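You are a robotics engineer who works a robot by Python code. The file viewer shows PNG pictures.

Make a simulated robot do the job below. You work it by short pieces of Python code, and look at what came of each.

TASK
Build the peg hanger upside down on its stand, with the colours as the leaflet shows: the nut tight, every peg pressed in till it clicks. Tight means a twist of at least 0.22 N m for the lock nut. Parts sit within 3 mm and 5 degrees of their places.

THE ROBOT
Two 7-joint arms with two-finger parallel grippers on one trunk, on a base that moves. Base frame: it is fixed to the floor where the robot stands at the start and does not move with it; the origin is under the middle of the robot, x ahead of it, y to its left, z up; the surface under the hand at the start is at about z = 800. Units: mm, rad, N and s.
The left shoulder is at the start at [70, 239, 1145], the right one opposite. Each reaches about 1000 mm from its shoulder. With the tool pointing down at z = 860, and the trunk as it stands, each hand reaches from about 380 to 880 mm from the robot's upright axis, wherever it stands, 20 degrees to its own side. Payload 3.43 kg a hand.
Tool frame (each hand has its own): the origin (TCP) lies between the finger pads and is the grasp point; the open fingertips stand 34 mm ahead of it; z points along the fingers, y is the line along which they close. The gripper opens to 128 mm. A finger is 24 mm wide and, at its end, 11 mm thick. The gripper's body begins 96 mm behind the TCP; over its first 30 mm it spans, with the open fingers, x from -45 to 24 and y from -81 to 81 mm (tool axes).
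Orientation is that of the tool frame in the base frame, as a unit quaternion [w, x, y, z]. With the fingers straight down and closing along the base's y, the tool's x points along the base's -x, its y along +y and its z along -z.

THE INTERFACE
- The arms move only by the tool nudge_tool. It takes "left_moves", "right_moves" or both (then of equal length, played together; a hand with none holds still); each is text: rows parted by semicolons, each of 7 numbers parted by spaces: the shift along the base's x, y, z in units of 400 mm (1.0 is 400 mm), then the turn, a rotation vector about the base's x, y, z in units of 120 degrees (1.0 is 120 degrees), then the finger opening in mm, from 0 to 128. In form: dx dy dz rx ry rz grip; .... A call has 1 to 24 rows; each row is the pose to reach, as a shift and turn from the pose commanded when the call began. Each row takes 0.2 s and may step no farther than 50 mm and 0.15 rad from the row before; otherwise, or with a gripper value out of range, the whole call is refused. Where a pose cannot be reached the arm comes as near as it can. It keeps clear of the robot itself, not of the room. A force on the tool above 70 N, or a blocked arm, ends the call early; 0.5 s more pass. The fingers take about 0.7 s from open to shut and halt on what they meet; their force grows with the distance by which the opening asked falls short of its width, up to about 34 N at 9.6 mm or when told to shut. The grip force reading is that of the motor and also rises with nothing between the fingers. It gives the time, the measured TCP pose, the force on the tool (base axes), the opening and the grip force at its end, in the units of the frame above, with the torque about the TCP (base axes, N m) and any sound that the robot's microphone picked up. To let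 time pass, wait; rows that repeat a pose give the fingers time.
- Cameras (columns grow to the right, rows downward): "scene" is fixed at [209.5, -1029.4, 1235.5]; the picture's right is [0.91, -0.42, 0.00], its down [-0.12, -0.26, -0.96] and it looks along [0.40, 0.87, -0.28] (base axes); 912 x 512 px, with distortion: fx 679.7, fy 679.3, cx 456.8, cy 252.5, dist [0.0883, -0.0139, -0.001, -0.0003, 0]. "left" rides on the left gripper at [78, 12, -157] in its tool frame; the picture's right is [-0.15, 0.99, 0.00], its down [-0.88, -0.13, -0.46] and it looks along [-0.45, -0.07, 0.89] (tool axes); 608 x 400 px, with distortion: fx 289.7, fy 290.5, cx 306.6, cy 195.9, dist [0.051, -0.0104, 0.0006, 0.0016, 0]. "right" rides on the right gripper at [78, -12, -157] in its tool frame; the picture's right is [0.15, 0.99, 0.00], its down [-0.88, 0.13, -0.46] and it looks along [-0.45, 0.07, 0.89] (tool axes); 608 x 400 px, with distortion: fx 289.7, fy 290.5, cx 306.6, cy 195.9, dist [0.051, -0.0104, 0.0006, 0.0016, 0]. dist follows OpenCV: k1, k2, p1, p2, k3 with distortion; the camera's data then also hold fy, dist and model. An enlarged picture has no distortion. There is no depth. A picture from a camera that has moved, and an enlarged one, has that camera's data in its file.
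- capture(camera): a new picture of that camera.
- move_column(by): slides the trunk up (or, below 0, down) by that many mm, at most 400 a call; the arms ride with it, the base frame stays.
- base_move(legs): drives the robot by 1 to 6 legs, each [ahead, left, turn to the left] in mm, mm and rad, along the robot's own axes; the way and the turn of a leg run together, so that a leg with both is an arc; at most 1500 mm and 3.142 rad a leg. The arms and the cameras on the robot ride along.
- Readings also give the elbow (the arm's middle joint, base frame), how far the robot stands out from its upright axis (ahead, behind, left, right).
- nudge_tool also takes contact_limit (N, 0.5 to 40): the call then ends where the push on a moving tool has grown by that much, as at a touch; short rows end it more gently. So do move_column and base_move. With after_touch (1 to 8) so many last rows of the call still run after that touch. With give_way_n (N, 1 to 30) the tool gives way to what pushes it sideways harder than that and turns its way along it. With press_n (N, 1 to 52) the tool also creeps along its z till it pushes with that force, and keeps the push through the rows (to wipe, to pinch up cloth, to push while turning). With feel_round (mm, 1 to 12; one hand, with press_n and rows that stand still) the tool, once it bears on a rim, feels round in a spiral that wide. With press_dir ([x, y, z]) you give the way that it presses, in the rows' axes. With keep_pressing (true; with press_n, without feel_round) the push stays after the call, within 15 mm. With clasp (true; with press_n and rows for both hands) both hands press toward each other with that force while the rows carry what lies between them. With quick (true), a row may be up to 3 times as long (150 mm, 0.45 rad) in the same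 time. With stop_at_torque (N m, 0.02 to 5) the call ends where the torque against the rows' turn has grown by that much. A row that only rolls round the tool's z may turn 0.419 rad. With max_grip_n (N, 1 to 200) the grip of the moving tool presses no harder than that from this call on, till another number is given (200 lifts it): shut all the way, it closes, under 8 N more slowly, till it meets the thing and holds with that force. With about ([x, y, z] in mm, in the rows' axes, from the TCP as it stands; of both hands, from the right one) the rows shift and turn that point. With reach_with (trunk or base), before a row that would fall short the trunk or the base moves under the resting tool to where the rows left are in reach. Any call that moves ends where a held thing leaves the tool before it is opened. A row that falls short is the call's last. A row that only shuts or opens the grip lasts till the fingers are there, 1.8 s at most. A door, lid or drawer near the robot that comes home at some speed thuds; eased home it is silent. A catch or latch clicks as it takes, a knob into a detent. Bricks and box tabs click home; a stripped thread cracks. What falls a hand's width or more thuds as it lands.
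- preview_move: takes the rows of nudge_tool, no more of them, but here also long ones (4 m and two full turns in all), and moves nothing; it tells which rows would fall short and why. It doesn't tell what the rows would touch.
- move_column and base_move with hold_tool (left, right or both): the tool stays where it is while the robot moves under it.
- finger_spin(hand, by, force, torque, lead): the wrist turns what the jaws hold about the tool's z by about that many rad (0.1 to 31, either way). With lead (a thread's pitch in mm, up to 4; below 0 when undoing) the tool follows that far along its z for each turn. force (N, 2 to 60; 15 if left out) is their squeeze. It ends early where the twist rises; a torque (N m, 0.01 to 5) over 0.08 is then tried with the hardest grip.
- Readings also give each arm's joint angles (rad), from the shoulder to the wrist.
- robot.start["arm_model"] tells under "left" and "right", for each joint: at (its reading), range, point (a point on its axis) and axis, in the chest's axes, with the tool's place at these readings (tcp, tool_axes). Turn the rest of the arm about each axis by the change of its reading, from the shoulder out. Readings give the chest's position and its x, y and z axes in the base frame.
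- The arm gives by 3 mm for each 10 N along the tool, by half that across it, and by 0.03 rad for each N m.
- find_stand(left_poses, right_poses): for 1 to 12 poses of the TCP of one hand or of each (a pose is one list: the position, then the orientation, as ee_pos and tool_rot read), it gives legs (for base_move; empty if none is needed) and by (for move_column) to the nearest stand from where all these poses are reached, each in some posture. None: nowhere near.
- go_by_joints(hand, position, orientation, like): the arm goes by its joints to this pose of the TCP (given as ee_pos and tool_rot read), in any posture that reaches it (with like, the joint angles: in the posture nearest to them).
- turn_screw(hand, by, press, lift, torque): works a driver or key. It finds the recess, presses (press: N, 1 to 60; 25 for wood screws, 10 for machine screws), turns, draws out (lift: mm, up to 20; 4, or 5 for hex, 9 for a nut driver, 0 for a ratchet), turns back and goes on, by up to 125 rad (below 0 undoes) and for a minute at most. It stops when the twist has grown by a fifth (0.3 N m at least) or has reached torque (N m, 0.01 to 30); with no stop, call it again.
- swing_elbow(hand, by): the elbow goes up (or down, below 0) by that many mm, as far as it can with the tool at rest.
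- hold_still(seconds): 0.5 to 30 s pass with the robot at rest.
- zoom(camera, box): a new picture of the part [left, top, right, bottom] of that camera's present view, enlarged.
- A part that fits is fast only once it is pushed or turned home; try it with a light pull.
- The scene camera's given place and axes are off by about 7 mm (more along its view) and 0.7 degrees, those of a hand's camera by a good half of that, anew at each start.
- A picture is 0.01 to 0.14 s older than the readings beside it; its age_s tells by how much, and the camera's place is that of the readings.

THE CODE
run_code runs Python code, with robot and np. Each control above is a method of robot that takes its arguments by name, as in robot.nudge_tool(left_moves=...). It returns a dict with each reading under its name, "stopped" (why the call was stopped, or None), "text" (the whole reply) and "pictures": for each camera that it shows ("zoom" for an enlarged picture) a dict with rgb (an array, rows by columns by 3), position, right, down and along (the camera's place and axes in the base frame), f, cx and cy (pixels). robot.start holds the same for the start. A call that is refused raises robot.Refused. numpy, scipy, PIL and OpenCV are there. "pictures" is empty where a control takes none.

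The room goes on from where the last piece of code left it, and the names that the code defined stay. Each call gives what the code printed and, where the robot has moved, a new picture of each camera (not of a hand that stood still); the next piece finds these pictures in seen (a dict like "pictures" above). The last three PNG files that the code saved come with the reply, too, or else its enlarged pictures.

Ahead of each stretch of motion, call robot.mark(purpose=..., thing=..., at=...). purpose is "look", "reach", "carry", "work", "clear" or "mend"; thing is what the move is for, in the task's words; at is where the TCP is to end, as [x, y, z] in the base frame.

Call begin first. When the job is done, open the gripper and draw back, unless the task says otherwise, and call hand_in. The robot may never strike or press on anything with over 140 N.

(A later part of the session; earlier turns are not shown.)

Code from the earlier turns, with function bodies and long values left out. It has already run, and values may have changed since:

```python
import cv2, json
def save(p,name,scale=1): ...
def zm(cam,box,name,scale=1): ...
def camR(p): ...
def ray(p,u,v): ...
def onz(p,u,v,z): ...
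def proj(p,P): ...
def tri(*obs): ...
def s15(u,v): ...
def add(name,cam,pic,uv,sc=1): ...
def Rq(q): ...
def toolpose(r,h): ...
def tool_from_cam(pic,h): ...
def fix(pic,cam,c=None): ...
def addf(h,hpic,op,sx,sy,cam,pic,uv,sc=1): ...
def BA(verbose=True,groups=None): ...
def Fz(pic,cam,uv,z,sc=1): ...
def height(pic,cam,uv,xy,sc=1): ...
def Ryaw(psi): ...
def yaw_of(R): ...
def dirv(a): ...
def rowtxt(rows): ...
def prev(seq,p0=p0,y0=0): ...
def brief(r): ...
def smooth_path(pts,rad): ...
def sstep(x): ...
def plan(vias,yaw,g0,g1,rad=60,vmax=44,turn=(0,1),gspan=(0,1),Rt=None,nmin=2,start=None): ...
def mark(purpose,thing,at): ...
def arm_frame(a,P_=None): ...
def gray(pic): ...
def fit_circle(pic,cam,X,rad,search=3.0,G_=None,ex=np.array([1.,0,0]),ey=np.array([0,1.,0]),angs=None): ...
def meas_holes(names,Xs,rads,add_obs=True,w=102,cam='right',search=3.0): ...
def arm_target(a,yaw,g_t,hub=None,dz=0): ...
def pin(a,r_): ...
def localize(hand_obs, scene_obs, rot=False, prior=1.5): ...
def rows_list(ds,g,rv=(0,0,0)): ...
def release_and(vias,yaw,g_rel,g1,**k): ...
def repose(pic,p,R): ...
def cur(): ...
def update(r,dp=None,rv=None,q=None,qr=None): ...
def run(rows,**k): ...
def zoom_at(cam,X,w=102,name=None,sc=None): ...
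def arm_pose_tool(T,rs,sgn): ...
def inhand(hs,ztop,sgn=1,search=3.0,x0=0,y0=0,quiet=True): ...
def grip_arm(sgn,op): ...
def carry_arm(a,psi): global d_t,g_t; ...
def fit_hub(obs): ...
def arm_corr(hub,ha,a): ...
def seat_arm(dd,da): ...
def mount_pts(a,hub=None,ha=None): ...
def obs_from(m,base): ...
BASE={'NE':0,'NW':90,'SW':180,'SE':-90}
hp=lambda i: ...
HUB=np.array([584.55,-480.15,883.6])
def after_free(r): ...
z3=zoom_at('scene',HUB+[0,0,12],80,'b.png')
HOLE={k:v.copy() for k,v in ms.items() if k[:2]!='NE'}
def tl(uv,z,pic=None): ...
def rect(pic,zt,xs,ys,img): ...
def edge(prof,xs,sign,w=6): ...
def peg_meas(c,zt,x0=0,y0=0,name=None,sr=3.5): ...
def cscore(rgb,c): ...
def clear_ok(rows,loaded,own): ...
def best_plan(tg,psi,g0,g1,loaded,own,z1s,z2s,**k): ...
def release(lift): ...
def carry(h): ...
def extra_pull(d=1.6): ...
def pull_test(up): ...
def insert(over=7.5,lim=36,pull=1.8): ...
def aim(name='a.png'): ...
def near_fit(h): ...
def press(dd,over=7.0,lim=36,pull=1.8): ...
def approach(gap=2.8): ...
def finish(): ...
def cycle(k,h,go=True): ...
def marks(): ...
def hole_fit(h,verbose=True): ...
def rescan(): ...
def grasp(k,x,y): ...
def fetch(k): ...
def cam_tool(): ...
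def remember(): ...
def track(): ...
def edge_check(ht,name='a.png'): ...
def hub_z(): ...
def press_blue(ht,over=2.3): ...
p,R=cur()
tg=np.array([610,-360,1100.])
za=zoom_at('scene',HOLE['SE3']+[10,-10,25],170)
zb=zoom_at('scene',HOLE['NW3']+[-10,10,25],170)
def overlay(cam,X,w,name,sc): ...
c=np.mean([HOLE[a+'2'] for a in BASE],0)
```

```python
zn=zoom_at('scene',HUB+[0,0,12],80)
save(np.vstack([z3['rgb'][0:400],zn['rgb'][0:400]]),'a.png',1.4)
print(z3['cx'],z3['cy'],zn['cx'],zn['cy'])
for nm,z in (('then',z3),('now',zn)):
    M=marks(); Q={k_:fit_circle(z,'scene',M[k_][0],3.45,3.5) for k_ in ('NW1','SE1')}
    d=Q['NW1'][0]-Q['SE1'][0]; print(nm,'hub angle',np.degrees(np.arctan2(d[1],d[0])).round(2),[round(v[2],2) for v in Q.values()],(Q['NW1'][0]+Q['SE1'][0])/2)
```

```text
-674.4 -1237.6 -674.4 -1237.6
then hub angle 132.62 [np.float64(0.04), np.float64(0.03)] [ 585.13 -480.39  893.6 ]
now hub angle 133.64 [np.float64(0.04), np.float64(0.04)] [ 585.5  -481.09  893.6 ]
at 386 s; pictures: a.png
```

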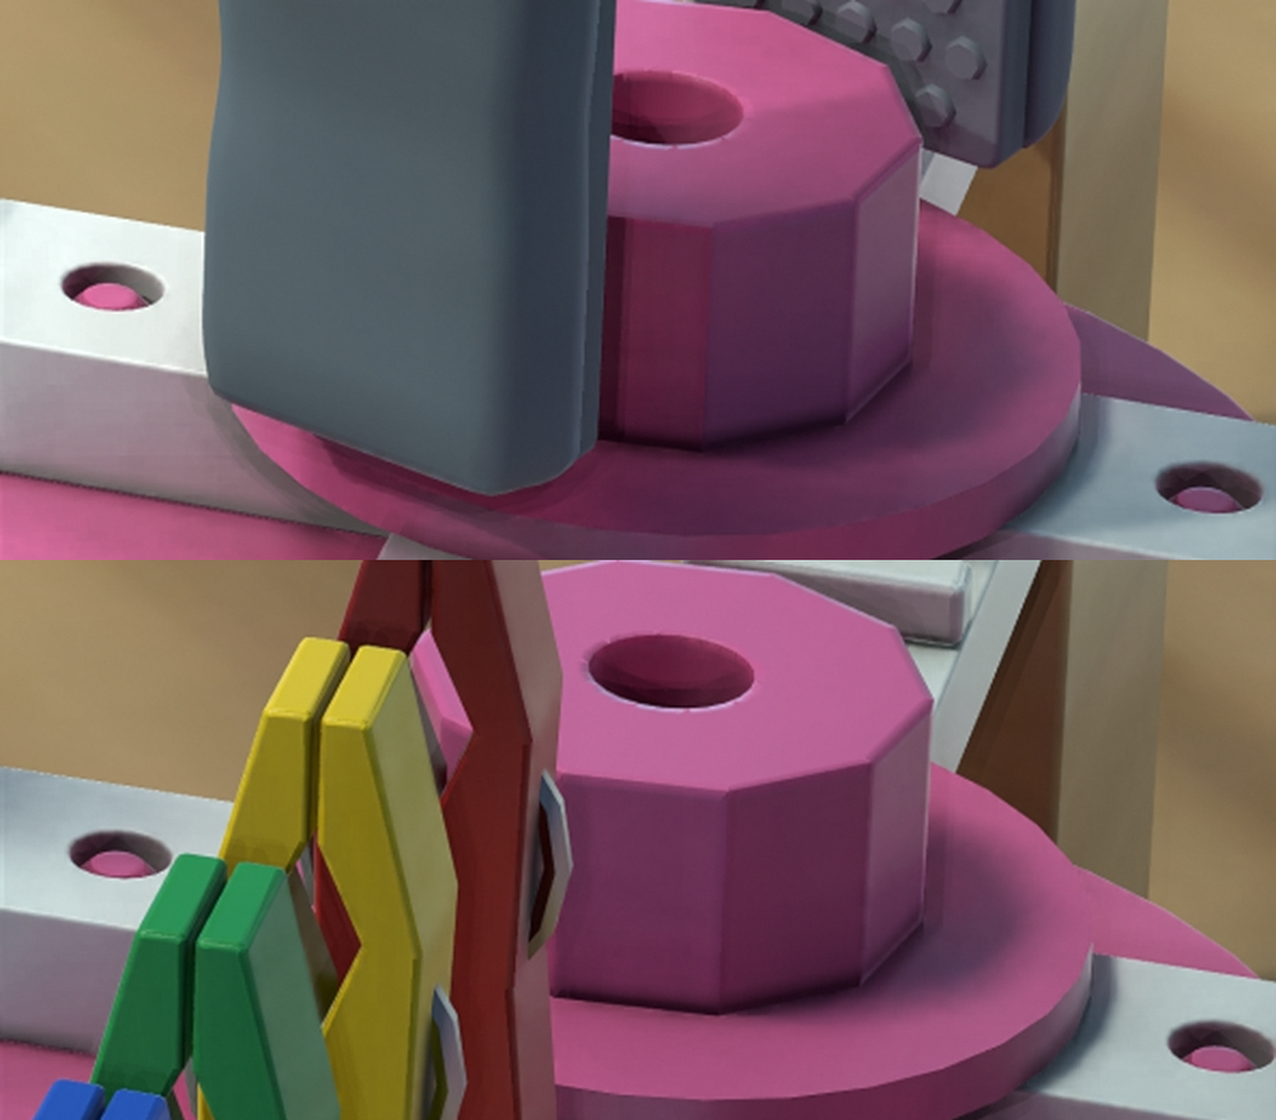

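Request:
hand_in()

```text
Handed in.
```

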